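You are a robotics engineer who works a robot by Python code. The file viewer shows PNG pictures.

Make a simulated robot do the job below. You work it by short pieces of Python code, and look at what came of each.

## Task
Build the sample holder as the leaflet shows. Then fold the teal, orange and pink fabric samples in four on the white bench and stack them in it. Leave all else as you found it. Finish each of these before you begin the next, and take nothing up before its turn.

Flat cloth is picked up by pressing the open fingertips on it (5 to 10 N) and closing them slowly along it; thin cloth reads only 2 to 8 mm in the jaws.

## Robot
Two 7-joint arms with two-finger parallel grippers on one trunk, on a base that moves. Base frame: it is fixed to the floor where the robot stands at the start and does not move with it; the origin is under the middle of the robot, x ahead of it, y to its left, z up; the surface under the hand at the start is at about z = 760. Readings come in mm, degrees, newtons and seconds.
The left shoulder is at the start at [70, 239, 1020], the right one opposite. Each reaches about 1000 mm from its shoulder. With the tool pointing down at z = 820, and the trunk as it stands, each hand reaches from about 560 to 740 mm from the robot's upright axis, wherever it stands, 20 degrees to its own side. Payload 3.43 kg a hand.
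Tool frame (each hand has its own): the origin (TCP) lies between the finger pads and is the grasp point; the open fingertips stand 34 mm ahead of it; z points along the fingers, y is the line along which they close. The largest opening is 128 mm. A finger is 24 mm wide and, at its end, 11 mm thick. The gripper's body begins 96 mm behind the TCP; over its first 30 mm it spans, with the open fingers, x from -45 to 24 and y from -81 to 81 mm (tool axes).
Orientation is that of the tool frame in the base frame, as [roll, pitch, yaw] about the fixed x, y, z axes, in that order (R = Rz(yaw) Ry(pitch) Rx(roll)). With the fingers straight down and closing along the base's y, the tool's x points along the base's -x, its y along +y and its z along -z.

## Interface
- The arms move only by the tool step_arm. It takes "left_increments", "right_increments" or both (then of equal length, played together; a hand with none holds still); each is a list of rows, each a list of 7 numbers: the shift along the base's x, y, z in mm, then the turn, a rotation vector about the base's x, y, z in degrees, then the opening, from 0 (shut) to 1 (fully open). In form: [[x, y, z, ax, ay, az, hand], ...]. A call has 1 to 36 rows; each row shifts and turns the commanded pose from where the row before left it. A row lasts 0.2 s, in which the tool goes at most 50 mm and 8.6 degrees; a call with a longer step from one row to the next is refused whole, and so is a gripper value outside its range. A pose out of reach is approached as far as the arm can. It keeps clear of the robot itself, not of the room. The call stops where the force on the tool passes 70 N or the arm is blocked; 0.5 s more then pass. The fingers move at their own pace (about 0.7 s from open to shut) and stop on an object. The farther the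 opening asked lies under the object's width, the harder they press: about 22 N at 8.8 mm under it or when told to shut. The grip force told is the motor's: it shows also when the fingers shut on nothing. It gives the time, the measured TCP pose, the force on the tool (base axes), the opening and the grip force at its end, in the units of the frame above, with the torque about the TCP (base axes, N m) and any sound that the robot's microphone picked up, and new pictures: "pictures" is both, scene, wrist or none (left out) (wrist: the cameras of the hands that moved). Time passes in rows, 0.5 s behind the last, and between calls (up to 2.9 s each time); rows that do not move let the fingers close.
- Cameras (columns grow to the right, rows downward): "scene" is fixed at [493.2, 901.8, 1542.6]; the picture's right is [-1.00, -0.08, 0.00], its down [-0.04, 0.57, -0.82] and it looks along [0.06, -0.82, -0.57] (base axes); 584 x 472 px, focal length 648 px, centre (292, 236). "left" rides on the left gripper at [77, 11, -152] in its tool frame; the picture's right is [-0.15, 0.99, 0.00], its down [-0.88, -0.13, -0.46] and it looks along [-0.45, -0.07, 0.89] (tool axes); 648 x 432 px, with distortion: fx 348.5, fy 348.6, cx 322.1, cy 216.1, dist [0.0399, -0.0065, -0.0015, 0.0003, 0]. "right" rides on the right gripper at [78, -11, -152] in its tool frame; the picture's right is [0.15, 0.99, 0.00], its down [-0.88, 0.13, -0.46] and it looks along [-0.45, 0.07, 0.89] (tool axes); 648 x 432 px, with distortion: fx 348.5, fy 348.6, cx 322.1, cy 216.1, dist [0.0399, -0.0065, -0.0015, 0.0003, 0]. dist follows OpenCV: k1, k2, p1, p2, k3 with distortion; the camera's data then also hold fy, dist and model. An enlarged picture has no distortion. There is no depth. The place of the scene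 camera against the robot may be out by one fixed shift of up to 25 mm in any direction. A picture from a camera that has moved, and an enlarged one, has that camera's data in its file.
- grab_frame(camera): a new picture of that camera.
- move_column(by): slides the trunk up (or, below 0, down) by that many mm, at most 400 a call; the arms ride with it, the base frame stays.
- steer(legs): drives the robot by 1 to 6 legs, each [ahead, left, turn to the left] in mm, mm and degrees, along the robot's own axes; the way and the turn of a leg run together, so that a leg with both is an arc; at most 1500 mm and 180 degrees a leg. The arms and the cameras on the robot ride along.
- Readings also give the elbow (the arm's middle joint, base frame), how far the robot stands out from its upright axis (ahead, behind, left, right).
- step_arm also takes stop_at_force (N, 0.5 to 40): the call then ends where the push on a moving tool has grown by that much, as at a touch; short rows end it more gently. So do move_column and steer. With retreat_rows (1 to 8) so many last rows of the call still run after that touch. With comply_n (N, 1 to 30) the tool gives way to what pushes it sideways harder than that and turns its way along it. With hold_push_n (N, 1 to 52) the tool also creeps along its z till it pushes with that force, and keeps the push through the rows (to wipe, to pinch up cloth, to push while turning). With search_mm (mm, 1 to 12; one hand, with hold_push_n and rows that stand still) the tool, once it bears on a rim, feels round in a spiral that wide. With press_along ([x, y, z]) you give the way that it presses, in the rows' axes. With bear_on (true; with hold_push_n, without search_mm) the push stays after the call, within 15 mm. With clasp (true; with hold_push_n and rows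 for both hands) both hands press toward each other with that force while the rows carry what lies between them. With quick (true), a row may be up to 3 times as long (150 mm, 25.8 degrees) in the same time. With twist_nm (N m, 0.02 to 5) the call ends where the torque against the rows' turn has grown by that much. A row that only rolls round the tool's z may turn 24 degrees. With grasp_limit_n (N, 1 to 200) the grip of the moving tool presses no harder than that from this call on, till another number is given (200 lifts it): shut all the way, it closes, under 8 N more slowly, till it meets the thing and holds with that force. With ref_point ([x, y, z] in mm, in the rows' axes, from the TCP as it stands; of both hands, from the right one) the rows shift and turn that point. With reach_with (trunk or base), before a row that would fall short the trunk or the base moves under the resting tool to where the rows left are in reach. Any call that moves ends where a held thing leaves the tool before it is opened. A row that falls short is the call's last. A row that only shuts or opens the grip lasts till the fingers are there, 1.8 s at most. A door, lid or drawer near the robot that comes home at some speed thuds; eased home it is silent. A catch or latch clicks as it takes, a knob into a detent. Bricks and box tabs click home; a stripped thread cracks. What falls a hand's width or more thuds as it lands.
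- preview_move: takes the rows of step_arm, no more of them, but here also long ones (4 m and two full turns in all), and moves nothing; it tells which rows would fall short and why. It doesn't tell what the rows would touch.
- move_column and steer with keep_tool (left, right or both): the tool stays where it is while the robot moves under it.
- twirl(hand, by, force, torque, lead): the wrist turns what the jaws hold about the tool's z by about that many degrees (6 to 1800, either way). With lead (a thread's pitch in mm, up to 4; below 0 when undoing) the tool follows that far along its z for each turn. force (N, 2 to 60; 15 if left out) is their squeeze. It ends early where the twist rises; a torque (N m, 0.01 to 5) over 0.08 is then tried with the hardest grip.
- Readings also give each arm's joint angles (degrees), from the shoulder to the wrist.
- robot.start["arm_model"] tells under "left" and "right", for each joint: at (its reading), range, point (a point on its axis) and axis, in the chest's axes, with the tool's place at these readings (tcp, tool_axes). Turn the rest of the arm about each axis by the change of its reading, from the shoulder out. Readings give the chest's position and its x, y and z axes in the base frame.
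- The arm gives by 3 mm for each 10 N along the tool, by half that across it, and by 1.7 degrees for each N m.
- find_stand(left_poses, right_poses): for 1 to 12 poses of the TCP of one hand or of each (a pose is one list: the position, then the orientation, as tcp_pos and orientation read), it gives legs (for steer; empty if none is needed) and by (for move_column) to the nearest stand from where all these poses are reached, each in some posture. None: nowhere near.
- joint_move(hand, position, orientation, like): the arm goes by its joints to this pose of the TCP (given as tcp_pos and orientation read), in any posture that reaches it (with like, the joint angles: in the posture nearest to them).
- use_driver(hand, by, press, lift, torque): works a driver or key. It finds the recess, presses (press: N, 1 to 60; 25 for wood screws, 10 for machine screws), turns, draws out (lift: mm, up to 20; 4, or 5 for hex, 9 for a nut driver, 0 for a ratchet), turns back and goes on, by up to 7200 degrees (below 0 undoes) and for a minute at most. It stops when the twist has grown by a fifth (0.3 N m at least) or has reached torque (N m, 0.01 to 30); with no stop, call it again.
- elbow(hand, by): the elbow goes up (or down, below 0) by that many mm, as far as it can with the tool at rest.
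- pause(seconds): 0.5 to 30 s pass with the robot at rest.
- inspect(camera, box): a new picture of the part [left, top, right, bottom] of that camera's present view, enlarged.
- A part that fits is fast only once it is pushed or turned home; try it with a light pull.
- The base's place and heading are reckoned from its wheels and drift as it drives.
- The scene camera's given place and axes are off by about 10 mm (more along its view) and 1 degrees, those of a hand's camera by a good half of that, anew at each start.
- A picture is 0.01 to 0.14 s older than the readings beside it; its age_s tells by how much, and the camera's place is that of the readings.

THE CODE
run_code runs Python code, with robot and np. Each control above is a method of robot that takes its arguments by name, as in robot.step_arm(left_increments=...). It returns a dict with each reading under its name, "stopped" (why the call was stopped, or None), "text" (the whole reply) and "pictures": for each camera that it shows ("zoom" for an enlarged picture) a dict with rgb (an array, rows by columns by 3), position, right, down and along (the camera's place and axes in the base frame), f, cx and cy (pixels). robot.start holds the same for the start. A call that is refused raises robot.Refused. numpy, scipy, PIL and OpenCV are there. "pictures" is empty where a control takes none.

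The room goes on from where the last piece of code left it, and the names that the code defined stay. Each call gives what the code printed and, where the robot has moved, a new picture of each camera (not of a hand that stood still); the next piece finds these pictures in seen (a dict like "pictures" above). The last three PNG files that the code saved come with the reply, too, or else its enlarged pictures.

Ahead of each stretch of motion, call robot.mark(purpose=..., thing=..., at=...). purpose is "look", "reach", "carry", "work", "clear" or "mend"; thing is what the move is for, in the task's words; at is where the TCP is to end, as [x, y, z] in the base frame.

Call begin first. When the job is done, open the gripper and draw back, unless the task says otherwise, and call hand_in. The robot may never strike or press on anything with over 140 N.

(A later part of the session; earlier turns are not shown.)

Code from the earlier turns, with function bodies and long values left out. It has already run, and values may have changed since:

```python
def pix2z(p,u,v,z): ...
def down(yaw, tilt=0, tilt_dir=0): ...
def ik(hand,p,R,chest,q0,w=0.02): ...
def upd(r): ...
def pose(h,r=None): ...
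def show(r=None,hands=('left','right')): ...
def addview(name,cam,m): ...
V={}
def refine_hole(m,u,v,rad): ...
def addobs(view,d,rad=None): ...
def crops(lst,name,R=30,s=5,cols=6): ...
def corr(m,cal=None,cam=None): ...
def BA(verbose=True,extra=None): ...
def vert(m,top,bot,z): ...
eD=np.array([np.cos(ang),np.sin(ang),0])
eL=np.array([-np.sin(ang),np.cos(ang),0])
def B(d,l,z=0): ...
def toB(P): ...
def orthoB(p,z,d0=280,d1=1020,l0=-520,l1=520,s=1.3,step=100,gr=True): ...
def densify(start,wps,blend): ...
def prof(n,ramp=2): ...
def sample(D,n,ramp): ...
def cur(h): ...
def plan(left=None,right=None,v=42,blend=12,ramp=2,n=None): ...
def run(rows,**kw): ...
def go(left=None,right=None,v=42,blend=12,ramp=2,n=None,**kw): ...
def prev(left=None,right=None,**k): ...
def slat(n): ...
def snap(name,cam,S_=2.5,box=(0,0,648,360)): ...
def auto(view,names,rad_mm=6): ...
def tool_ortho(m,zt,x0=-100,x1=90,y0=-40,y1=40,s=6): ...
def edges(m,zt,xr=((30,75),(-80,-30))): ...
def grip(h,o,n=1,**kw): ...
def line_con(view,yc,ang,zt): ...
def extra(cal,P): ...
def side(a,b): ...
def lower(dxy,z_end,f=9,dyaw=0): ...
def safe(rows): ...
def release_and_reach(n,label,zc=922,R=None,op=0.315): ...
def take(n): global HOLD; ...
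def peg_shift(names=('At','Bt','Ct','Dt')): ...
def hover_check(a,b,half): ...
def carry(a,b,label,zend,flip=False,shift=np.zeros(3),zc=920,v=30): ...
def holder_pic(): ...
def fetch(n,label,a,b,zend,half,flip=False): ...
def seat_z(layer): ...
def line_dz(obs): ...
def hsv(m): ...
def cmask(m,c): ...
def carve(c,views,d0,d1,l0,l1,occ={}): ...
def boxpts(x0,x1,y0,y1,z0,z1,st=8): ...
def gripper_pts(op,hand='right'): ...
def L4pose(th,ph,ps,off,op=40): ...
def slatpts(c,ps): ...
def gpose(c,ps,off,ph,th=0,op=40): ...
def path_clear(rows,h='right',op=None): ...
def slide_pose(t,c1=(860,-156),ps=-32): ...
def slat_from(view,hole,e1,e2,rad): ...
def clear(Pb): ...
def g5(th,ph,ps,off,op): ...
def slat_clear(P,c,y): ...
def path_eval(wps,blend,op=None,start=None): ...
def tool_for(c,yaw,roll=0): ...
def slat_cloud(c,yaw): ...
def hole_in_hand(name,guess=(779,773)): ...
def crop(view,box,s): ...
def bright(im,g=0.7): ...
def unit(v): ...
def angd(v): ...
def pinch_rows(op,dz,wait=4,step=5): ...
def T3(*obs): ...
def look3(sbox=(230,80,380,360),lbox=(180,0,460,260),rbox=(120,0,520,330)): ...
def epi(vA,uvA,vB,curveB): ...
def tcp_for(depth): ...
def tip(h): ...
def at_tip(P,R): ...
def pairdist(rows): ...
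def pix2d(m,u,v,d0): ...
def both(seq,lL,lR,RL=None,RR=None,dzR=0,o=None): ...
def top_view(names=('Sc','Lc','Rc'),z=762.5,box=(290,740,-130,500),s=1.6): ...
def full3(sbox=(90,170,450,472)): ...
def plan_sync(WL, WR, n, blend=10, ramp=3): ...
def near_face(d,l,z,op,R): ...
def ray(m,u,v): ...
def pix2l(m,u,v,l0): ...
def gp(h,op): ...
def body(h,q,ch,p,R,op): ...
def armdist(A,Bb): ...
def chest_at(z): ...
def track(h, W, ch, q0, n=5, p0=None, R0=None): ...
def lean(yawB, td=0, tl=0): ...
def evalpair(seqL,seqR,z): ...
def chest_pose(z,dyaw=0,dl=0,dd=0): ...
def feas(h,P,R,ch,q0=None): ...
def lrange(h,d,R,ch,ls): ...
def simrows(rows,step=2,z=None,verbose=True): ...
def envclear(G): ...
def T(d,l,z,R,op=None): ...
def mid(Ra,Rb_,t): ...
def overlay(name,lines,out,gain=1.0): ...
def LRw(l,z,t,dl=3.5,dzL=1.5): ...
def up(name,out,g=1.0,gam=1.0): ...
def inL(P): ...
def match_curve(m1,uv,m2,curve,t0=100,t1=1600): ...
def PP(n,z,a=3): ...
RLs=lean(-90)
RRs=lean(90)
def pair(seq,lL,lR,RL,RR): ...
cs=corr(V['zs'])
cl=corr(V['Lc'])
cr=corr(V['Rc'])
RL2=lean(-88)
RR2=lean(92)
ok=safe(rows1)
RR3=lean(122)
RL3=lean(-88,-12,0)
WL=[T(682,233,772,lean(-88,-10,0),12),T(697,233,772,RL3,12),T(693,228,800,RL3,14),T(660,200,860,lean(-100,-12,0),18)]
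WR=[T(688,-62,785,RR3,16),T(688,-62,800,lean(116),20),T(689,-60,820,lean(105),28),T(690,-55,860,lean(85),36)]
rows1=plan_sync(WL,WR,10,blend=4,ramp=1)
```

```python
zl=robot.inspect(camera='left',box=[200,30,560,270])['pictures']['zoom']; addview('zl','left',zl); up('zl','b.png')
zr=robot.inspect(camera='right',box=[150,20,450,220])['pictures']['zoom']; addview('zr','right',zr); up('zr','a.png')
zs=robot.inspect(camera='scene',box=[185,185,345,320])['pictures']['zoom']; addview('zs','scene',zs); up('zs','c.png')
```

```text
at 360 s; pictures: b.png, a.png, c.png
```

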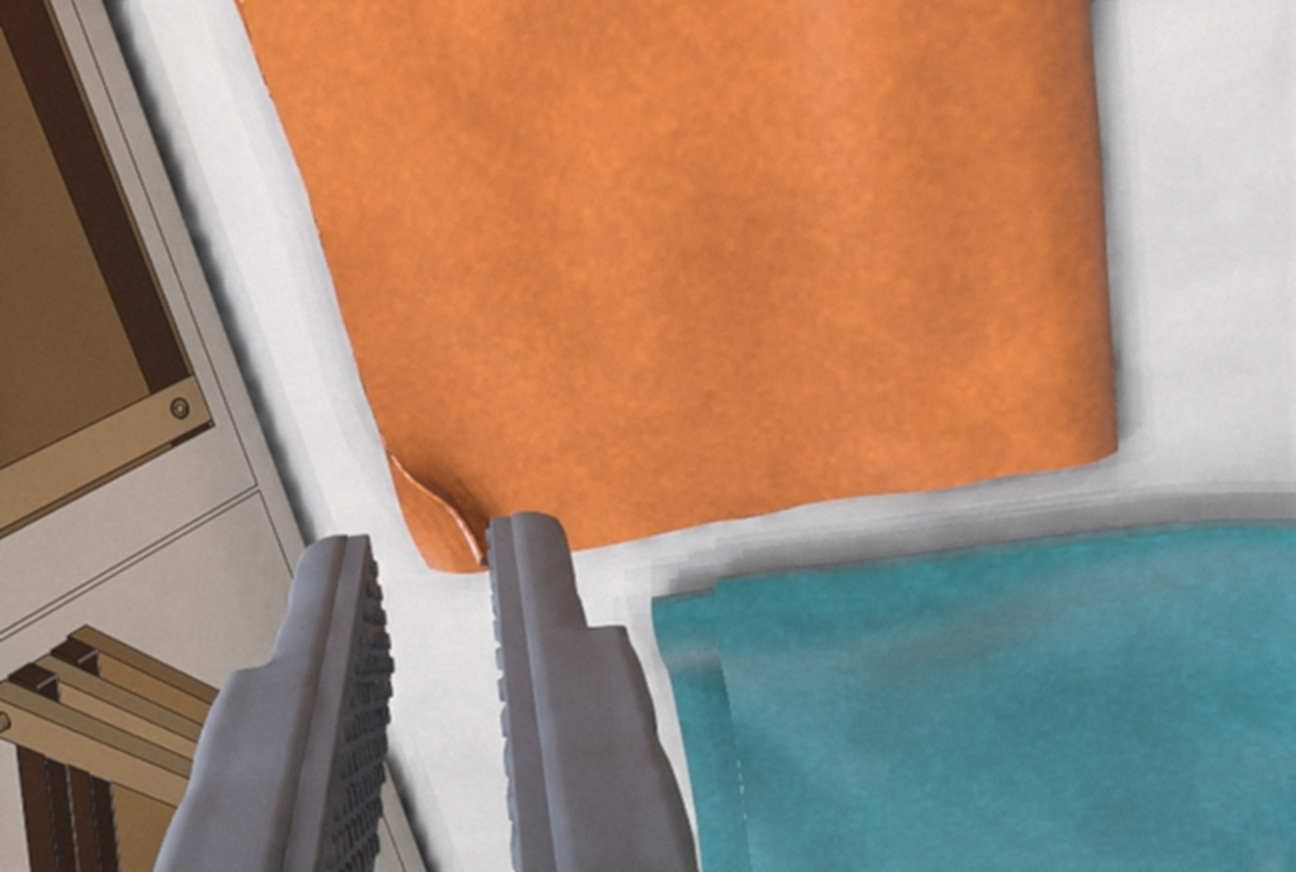

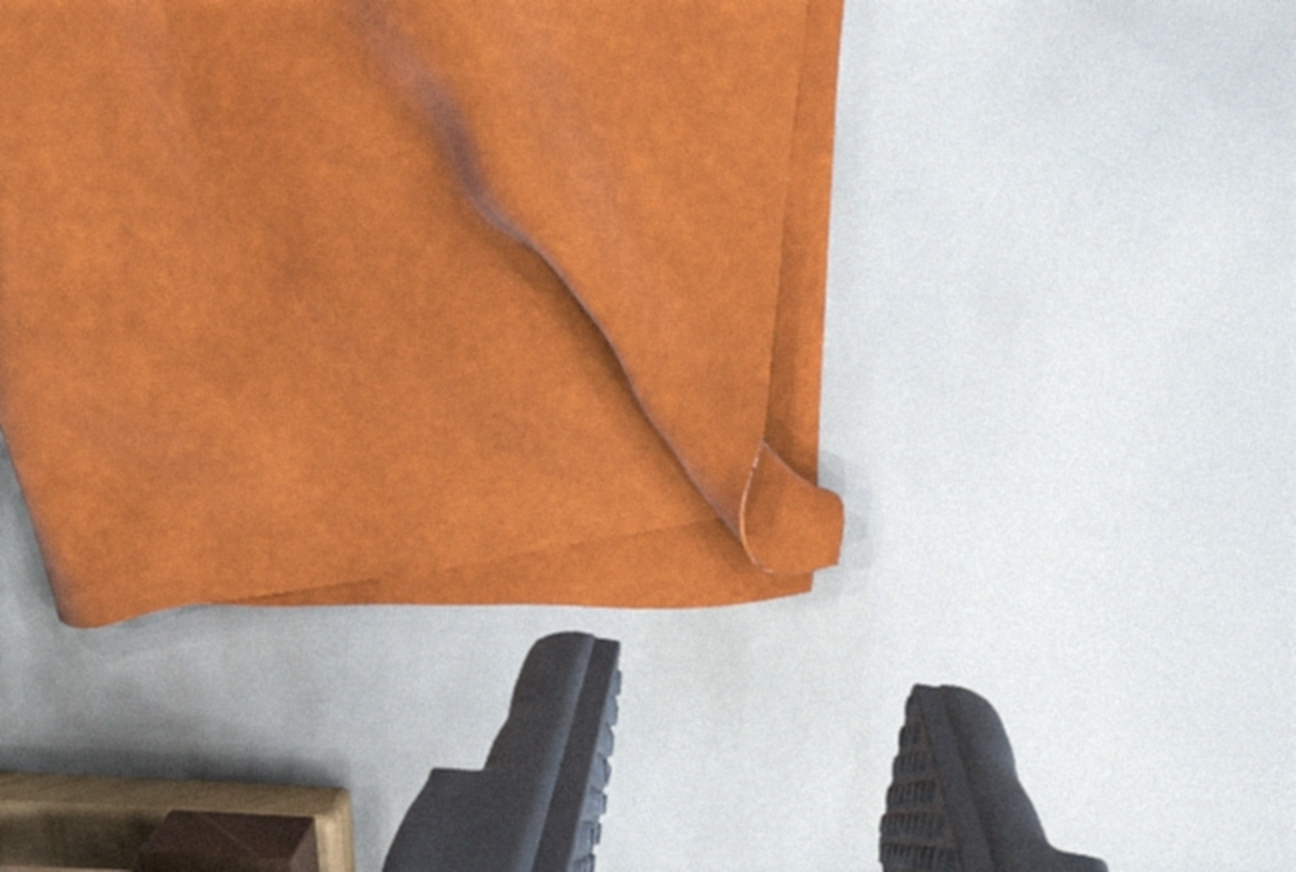

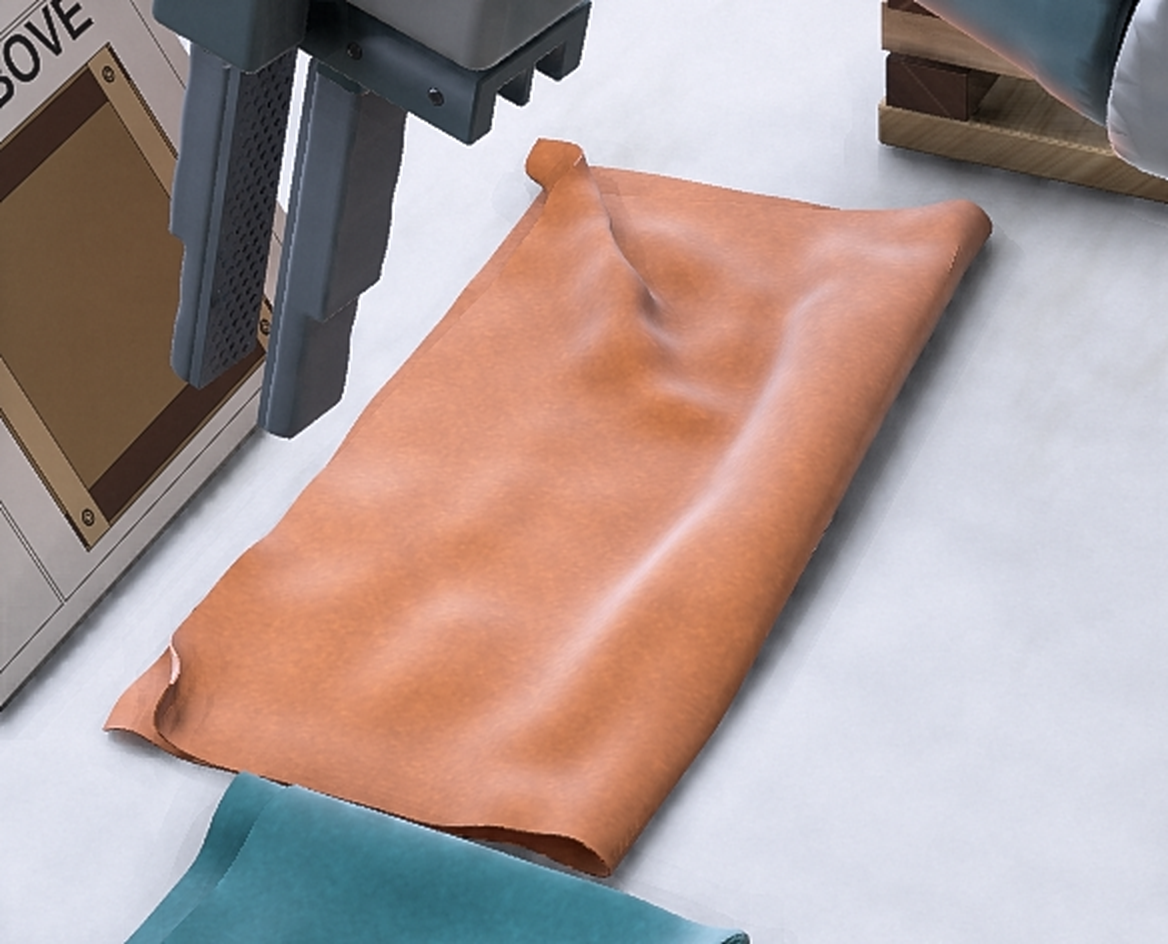

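```python
cs=corr(V['zs']); cl=corr(V['zl']); cr=corr(V['zr'])
for nm,uv,z in [('bottom corner',(811,590),762.5),('bottom side',(660,607),762.5),('bottom side',(400,604),762.5),('bottom far',(820,420),762.5),('bottom far',(842,0),762.5),('top side',(720,515),765),('top side',(560,545),765),('top side',(350,583),765),('top far',(766,400),766),('top far',(800,50),765),('crease',(58,605),767),('crease',(0,425),767)]:
    print(nm,np.round(toB(pix2z(cr,uv[0]/2,uv[1]/2,z)),1))
print('twisted tip'); T3(('zr',419,282),('zs',269,70))
print('crease end'); T3(('zr',32,309),('zs',495,114))
T3(('zr',45,313),('zs',483,100))
print('left bottom corner'); T3(('zl',215,284),('zs',52,365))
print('left crease'); T3(('zl',558,225),('zs',305,438))
print('left standing'); T3(('zl',241,281),('zs',89,340))
```

```text
bottom corner [702.1 -65.  762.5]
bottom side [673.6 -70.1 762.5]
bottom side [624.1 -72.4 762.5]
bottom far [701.3 -33.4 762.5]
bottom far [699.4  32.8 762.5]
top side [684.2 -51.1 765. ]
top side [654.8 -58.4 765. ]
top side [615.5 -68.  765. ]
top far [691.2 -29.8 766. ]
top far [693.1  25.2 765. ]
crease [561.  -74.9 767. ]
crease [555.5 -41.9 767. ]
twisted tip
[706.  -55.9 775.3] err [0.2 0.2]
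crease end
[560.7 -78.1 763.8] err [0.5 0.5]
[568.8 -76.7 772.7] err [0.1 0.1]
left bottom corner
[696.5 236.2 761.5] err [0.9 0.9]
left crease
[543.9 240.9 764.2] err [0.5 0.5]
left standing
[676.4 229.4 780.3] err [0. 0.]
at 360 s; pictures: none, as the robot has not moved
```

```python
RRp=lean(4,0,-2.2); RLh2=lean(185,-12,0); RL0=pose('left')[1]; RR0=pose('right')[1]
WL=[T(610,130,905,mid(RL0,RLh2,0.35),20),T(555,0,935,mid(RL0,RLh2,0.8),22),T(548,-62,935,RLh2,22)]
WR=[T(694,-48,890,mid(RR0,RRp,0.35),38),T(695,-42,920,mid(RR0,RRp,0.8),38),T(695,-40,922,RRp,38)]
rows1=plan_sync(WL,WR,15,blend=15,ramp=2)
print({h:(np.linalg.norm(a[:,:3],axis=1).max(),np.linalg.norm(a[:,3:6],axis=1).max()) for h,a in rows1.items()})
simrows(rows1,step=1); ok=safe(rows1); print(ok)
if ok:
    robot.mark(purpose='reach',thing='orange fabric sample (short edge corners)',at=T(695,-40,762,RRp)[0].tolist())
    run(rows1); show()
```

```text
{'left': (np.float64(23.352768466528335), np.float64(6.320369776947942)), 'right': (np.float64(7.480712278319375), np.float64(6.821759792195538))}
rows 15 armdist [np.float64(38.0), 8, array([107., 101.,  88.,  38.])] ik err {'left': np.float64(0.0), 'right': np.float64(0.0)} env {'left': 78, 'right': 68} q end {'left': [39, -17, -64, 81, 20, -104, 56], 'right': [85, 38, -116, 86, -92, 59, 65]}
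True
t 363.3 stopped None chest z 1403.2
  left [489.1, -239.6, 969.1] [-178.9, 11.8, 166.0] F [0.2, -0.3, -0.3] T [0.04, 0.05, -0.04] open 21.4 grip 0.1 q [43.7, -15.4, -69.4, 82.0, 27.0, -102.4, 62.3] el [358.0, 96.0, 1119.0]
  right [640.7, -270.7, 956.2] [-177.8, 0.0, -15.3] F [-5.4, -0.2, -3.5] T [-0.03, -0.99, -0.13] open 38.0 grip 0.0 q [85.9, 38.2, -117.0, 87.4, -91.5, 58.3, 65.5] el [423.0, -482.0, 1363.0]
at 363 s; pictures: scene, right, left
```

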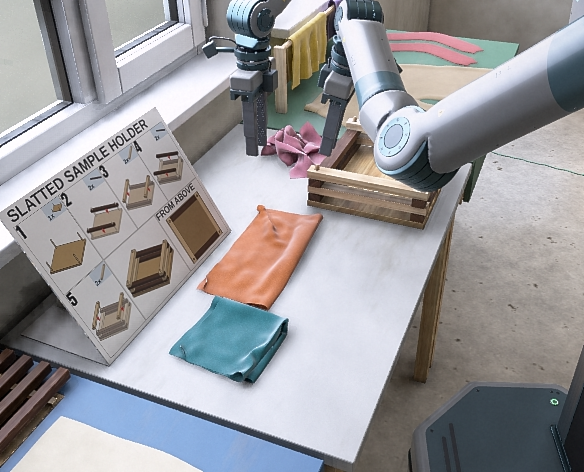

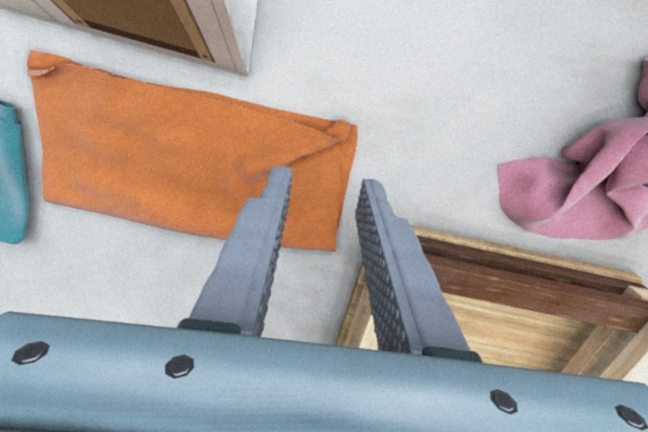

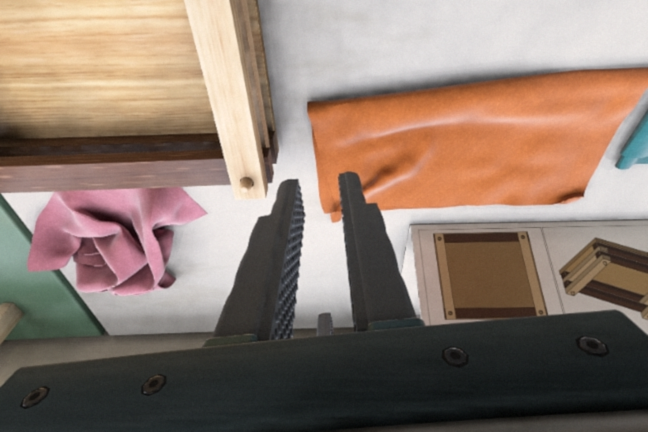

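```python
z=robot.inspect(camera='left',box=[15,170,225,310])['pictures']['zoom']; addview('pkL','left',z)
z=robot.inspect(camera='right',box=[468,50,648,250])['pictures']['zoom']; addview('pkR','right',z)
z=robot.inspect(camera='scene',box=[250,115,345,190])['pictures']['zoom']; addview('pkS','scene',z)
upd(robot.move_column(by=-112)); show()
print(np.round(toB(tip('left')),1),np.round(toB(tip('right')),1))
zr=robot.inspect(camera='right',box=[230,80,430,230])['pictures']['zoom']; addview('zr','right',zr); up('zr','a.png')
zl=robot.inspect(camera='left',box=[250,100,450,300])['pictures']['zoom']; addview('zl','left',zl); up('zl','b.png',1.2,0.9)
rows=plan(left=[T(573,-73,790,lean(185,0,0),22)],v=20); simrows(rows,step=1); print(safe(rows))
```

```text
t 365.3 stopped None chest z 1291.9
  left [488.7, -239.1, 857.5] [-178.8, 11.8, 166.0] F [1.0, -0.5, 0.4] T [0.1, 0.2, -0.05] open 21.4 grip 0.2 q [43.7, -15.2, -69.4, 82.1, 27.1, -102.3, 62.4] el [358.0, 97.0, 1007.0]
  right [641.0, -270.9, 844.6] [-177.8, -0.1, -15.3] F [-5.4, -0.9, -3.0] T [0.08, -0.97, -0.11] open 38.0 grip 0.0 q [85.7, 38.2, -116.7, 87.2, -91.6, 58.4, 65.3] el [422.0, -482.0, 1251.0]
[547.5 -62.3 824.2] [694.6 -40.1 810.6]
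rows 4 armdist [np.float64(3.0), 3, array([14., 21.,  3., 14.])] ik err {'left': np.float64(0.0), 'right': 0} env {'left': 10, 'right': 81} q end {'left': [49, -23, -66, 56, 36, -96, 53], 'right': [86, 38, -117, 87, -92, 58, 65]}
True
at 365 s; pictures: scene, right, left, a.png, b.png
```

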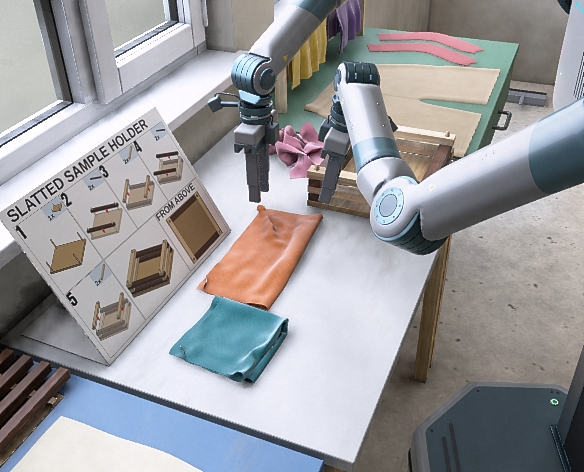

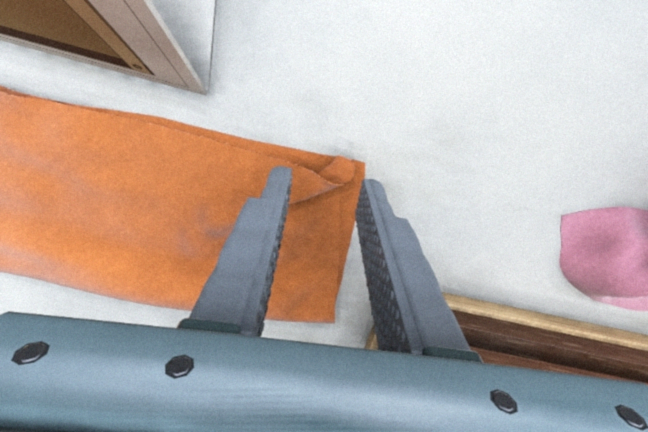

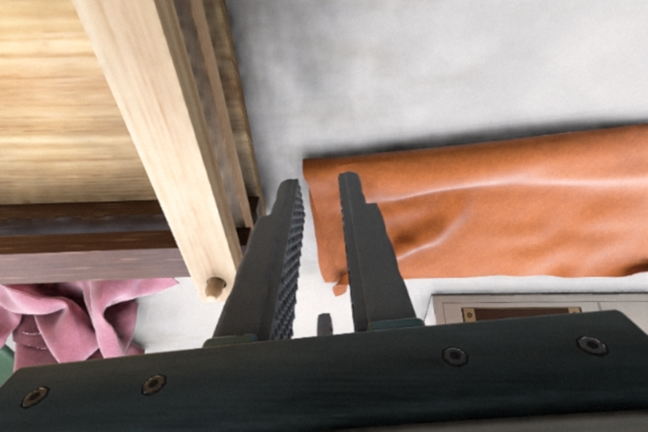

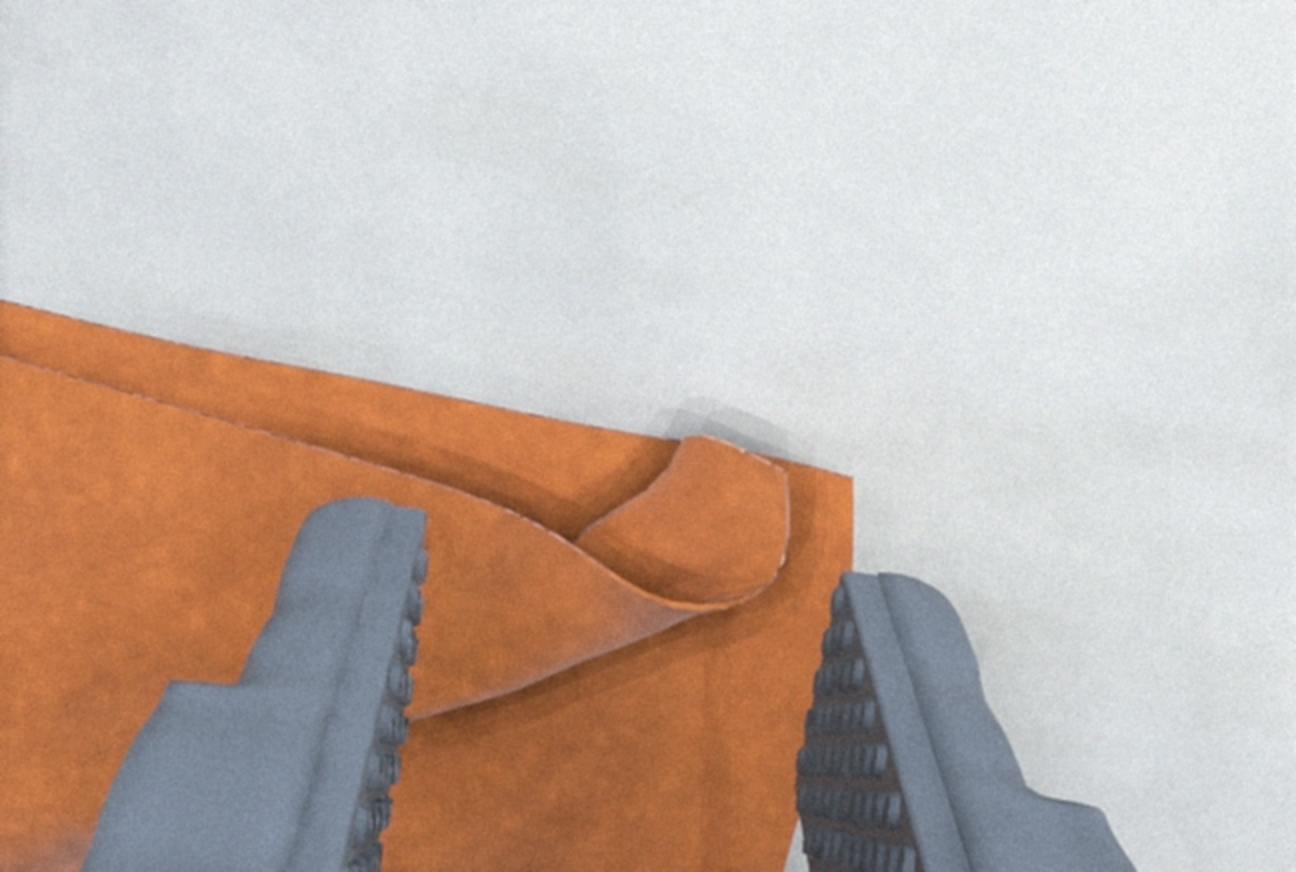

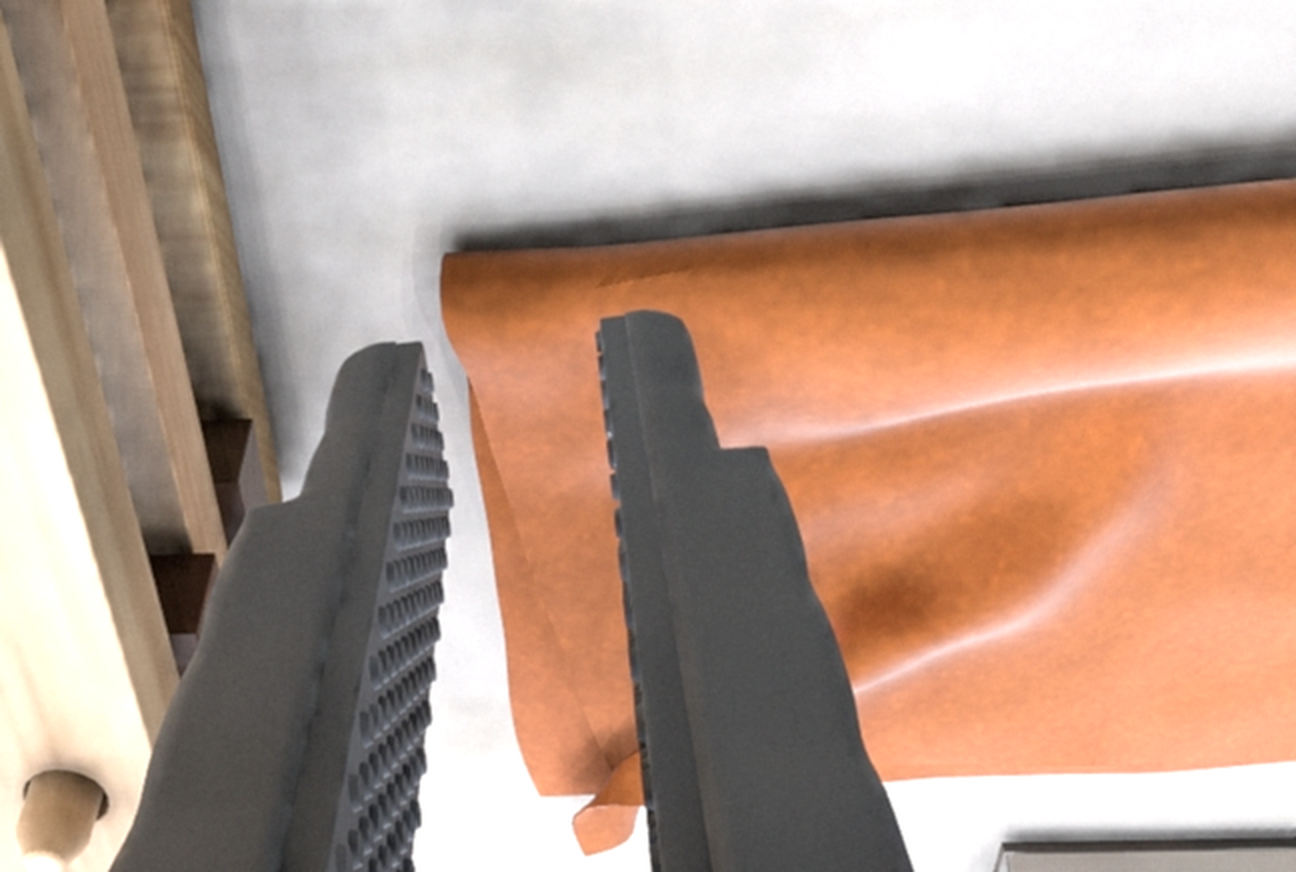

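```python
go(right=[T(694,-40,775,RRp,38)],v=16,ramp=1)
u3=-eD*np.sin(np.radians(4))+eL*np.cos(np.radians(4))
ops=[38,38,38,38,38,34,30,26,22,18,14,10,6,2,0,0,0]
pr=np.zeros((len(ops),7)); pr[:,6]=np.array(ops)/128; pr[0,2]=-10
for i in range(5,14): pr[i,:3]=u3*2.0
r=run({'right':pr},hold_push_n=5.5)
show(hands=('right',)); print(np.round(toB(tip('right')),1))
zr=robot.inspect(camera='right',box=[255,120,405,240])['pictures']['zoom']; addview('zr','right',zr); up('zr','a.png')
zl=robot.inspect(camera='left',box=[280,200,420,320])['pictures']['zoom']; addview('zl','left',zl); up('zl','b.png',1.2,0.9)
zs=robot.inspect(camera='scene',box=[225,180,305,245])['pictures']['zoom']; addview('zs','scene',zs); up('zs','c.png')
```

```text
t 370.3 stopped None chest z 1292.0
  right [645.5, -254.4, 796.3] [-177.7, 0.2, -15.7] F [-6.6, -3.4, 6.8] T [0.05, -0.88, -0.12] open 2.9 grip 22.5 q [80.4, 34.4, -116.1, 81.2, -92.7, 55.8, 64.9] el [433.0, -457.0, 1216.0]
[693.2 -23.  762.3]
at 370 s; pictures: scene, right, a.png, b.png, c.png
```

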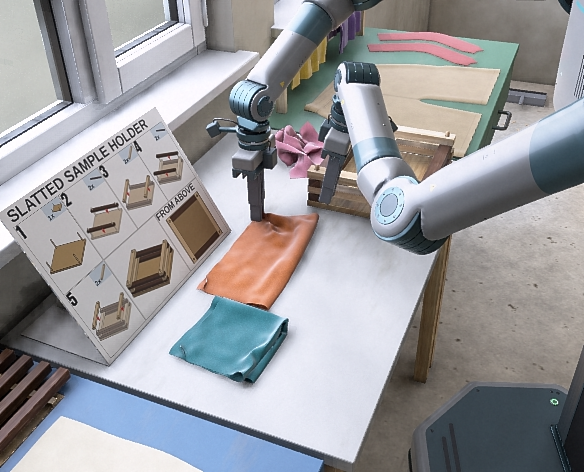

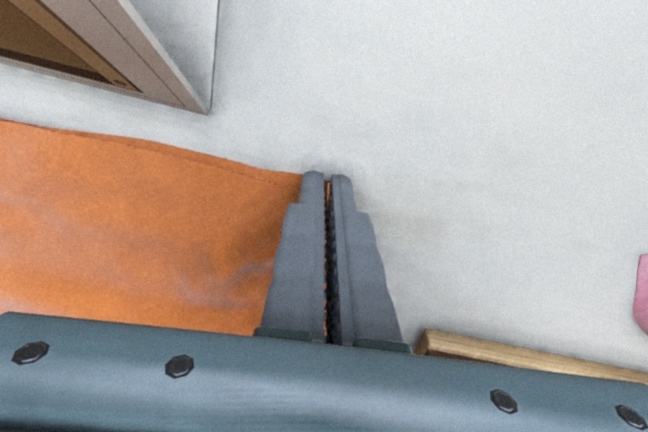

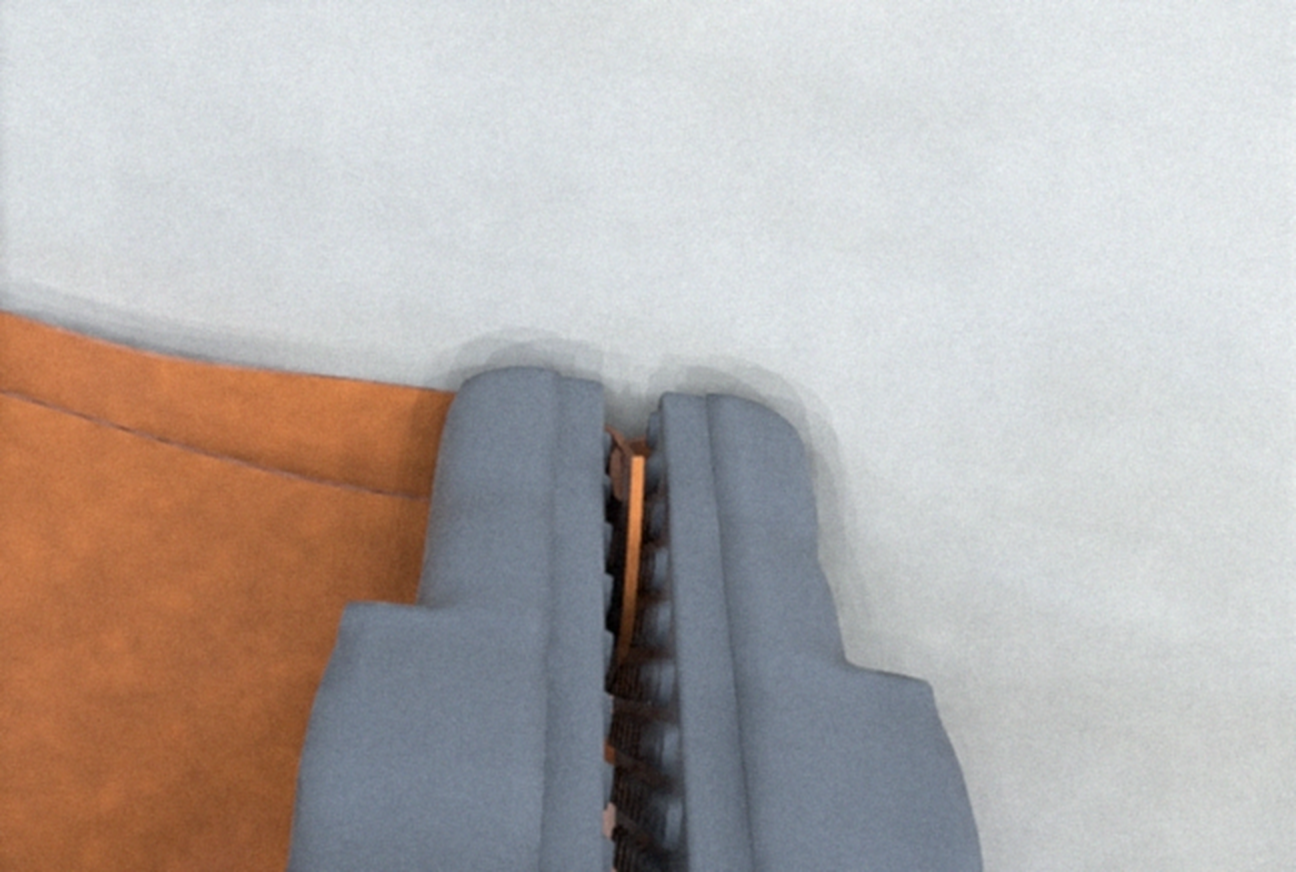

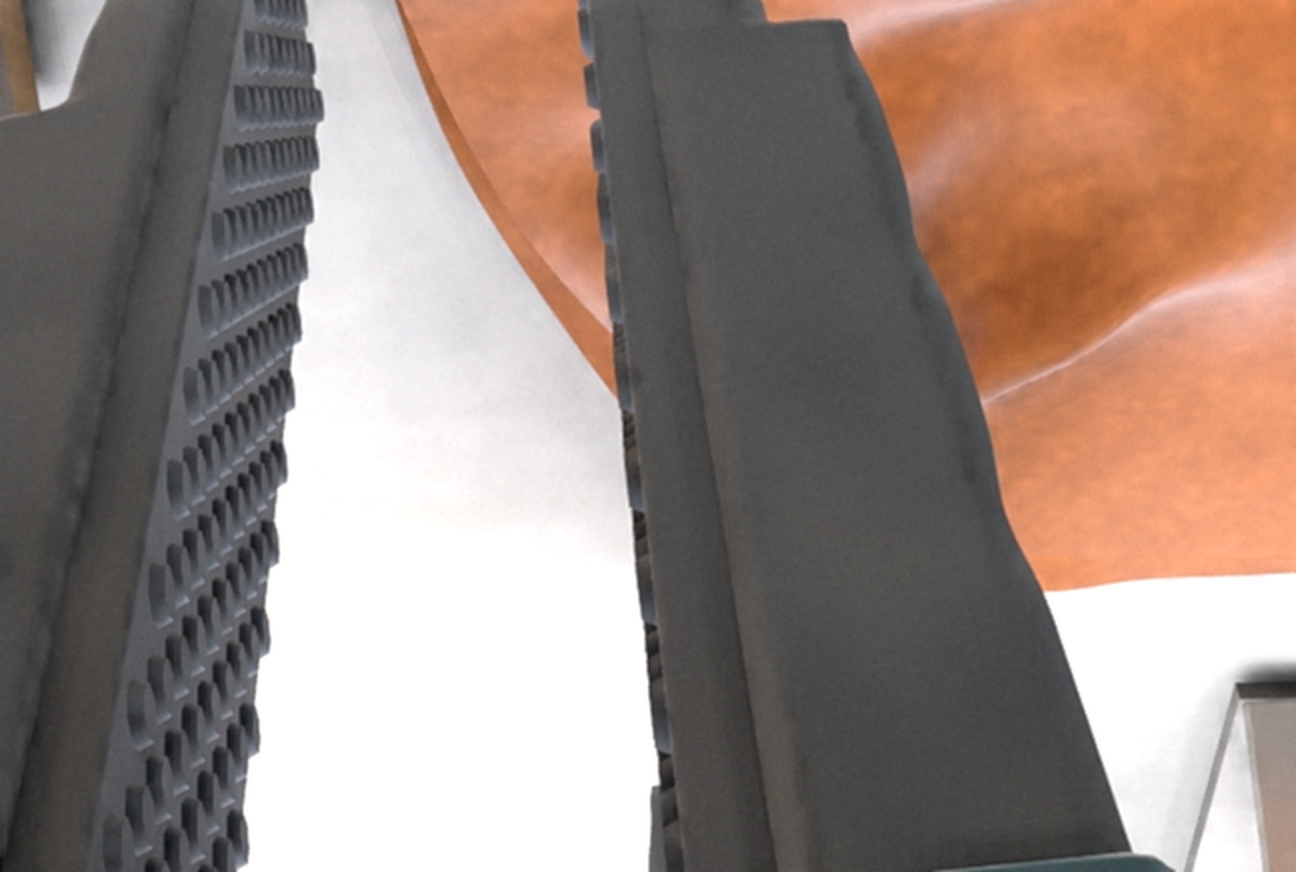

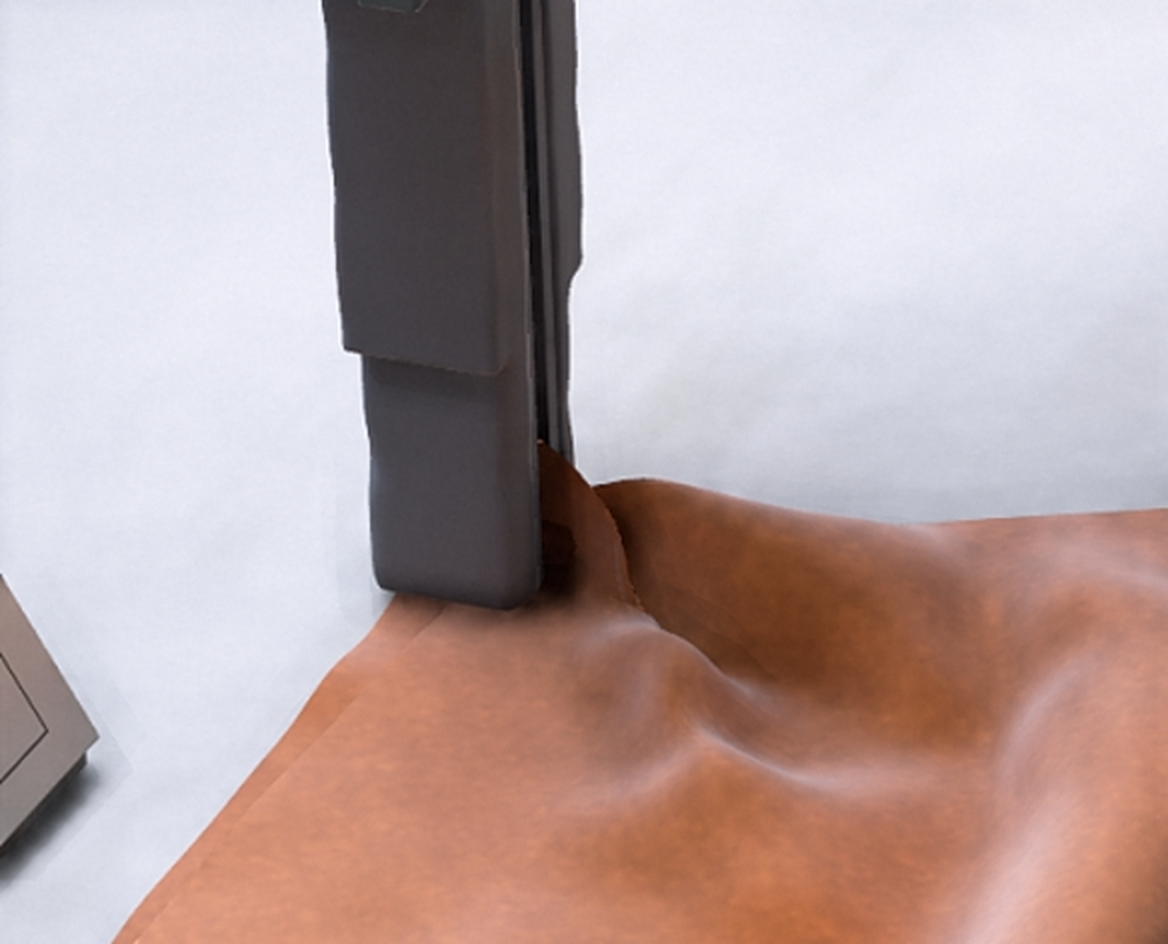

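```python
z=robot.inspect(camera='left',box=[270,120,390,220])['pictures']['zoom']; addview('zl','left',z)
m=cmask(V['zl'],'orange'); ys,xs=np.nonzero(m)
k=np.argmin(xs+ys); uv=(xs[k],ys[k]); Pc=toB(pix2z(corr(V['zl']),*uv,765)); print(uv,Pc)
RLq=lean(188,0,0); RRq=lean(4,11,0)
WL=[T(556,-64,808,mid(pose('left')[1],RLq,0.5),22),T(Pc[0]+12,Pc[1]+5,787,RLq,22)]
WR=[T(693,-23,773,mid(RRp,RRq,0.6)),T(693,-23,778,RRq)]
rows1=plan_sync(WL,WR,7,blend=4,ramp=1)
simrows(rows1,step=1); ok=safe(rows1); print(ok)
if ok:
    run(rows1); show(); print(np.round(toB(tip('left')),1),np.round(toB(tip('right')),1))
    zl=robot.inspect(camera='left',box=[240,120,450,330])['pictures']['zoom']; addview('zl','left',zl); up('zl','b.png',1.2,0.9)
    zr=robot.inspect(camera='right',box=[230,120,430,280])['pictures']['zoom']; addview('zr','right',zr); up('zr','a.png')
    zs=robot.inspect(camera='scene',box=[235,175,340,255])['pictures']['zoom']; addview('zs','scene',zs); up('zs','c.png')
```

```text
(np.int64(0), np.int64(230)) [ 567.8 -112.4  765. ]
rows 7 armdist [np.float64(-9.0), 6, array([16., 86., -9., 54.])] ik err {'left': np.float64(10.7), 'right': np.float64(0.0)} env {'left': 0, 'right': 57} q end {'left': [62, -23, -90, 53, 62, -81, 66], 'right': [79, 30, -112, 68, -79, 67, 50]}
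PREVIEW: left hand would fall short: row 6, 7 (row 6: joint 2 at its end (1 is at the shoulder); short by 6.0 mm and 1.0 degrees; the last pose is in reach with the trunk moved by -250.0 mm; with reach_with the robot looks for a place from which the rows are in reach)
False
at 370 s; pictures: scene, 1399_zoom.png
```

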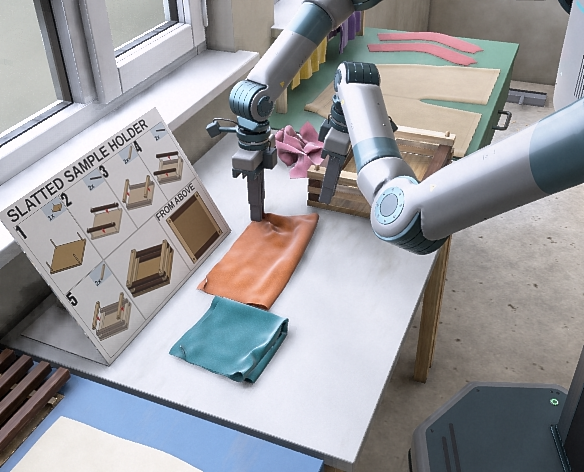

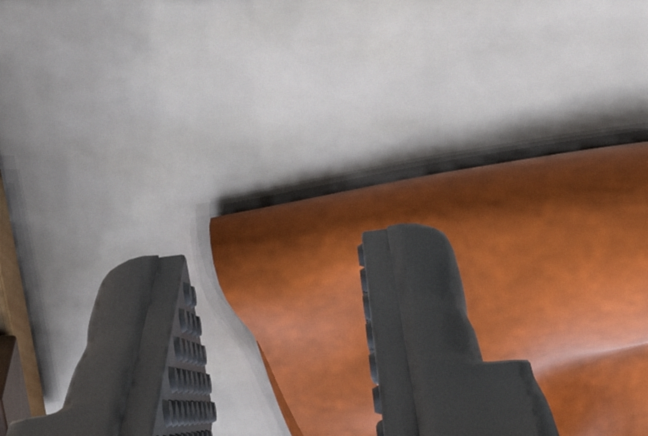

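```python
Pc=toB(pix2z(corr(V['zl']),211,219,765)); print(Pc, toB(pix2z(corr(V['zl']),258,340,765)))
WL=[T(558,-66,808,mid(pose('left')[1],RLq,0.5),22),T(Pc[0]+12,Pc[1]+6,787,RLq,22)]
WR=[T(693,-23,773,mid(RRp,RRq,0.6)),T(693,-23,778,RRq)]
rows1=plan_sync(WL,WR,7,blend=4,ramp=1)
simrows(rows1,step=1); ok=safe(rows1); print(ok)
if ok and -85<Pc[1]<-65:
    run(rows1); show(); print(np.round(toB(tip('left')),1),np.round(toB(tip('right')),1))
    zl=robot.inspect(camera='left',box=[240,120,450,330])['pictures']['zoom']; addview('zl','left',zl); up('zl','b.png',1.2,0.9)
    zr=robot.inspect(camera='right',box=[230,120,430,280])['pictures']['zoom']; addview('zr','right',zr); up('zr','a.png')
    zs=robot.inspect(camera='scene',box=[235,175,340,255])['pictures']['zoom']; addview('zs','scene',zs); up('zs','c.png')
```

```text
[567.2 -75.9 765. ] [593.2 -69.3 765. ]
rows 7 armdist [np.float64(5.0), 6, array([16., 69.,  5., 49.])] ik err {'left': np.float64(0.0), 'right': np.float64(0.0)} env {'left': 13, 'right': 57} q end {'left': [50, -23, -68, 54, 38, -94, 55], 'right': [79, 30, -112, 68, -79, 67, 50]}
True
t 373.8 stopped None chest z 1291.6
  left [523.7, -259.6, 819.9] [-179.8, 0.1, 168.2] F [-0.3, 1.0, 0.1] T [-0.22, -0.05, -0.03] open 21.4 grip 0.1 q [56.6, -20.6, -79.6, 55.7, 51.7, -89.0, 61.7] el [399.0, 59.0, 1082.0]
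  right [651.2, -253.9, 807.6] [-179.2, 10.7, -15.3] F [-6.0, -0.6, -3.4] T [0.04, -0.94, -0.18] open 2.9 grip 22.3 q [79.3, 30.8, -112.5, 69.9, -79.4, 66.2, 51.6] el [444.0, -433.0, 1208.0]
[580.4 -70.  785.9] [692.3 -22.  774.2]
at 374 s; pictures: scene, right, left, b.png, a.png, c.png
```

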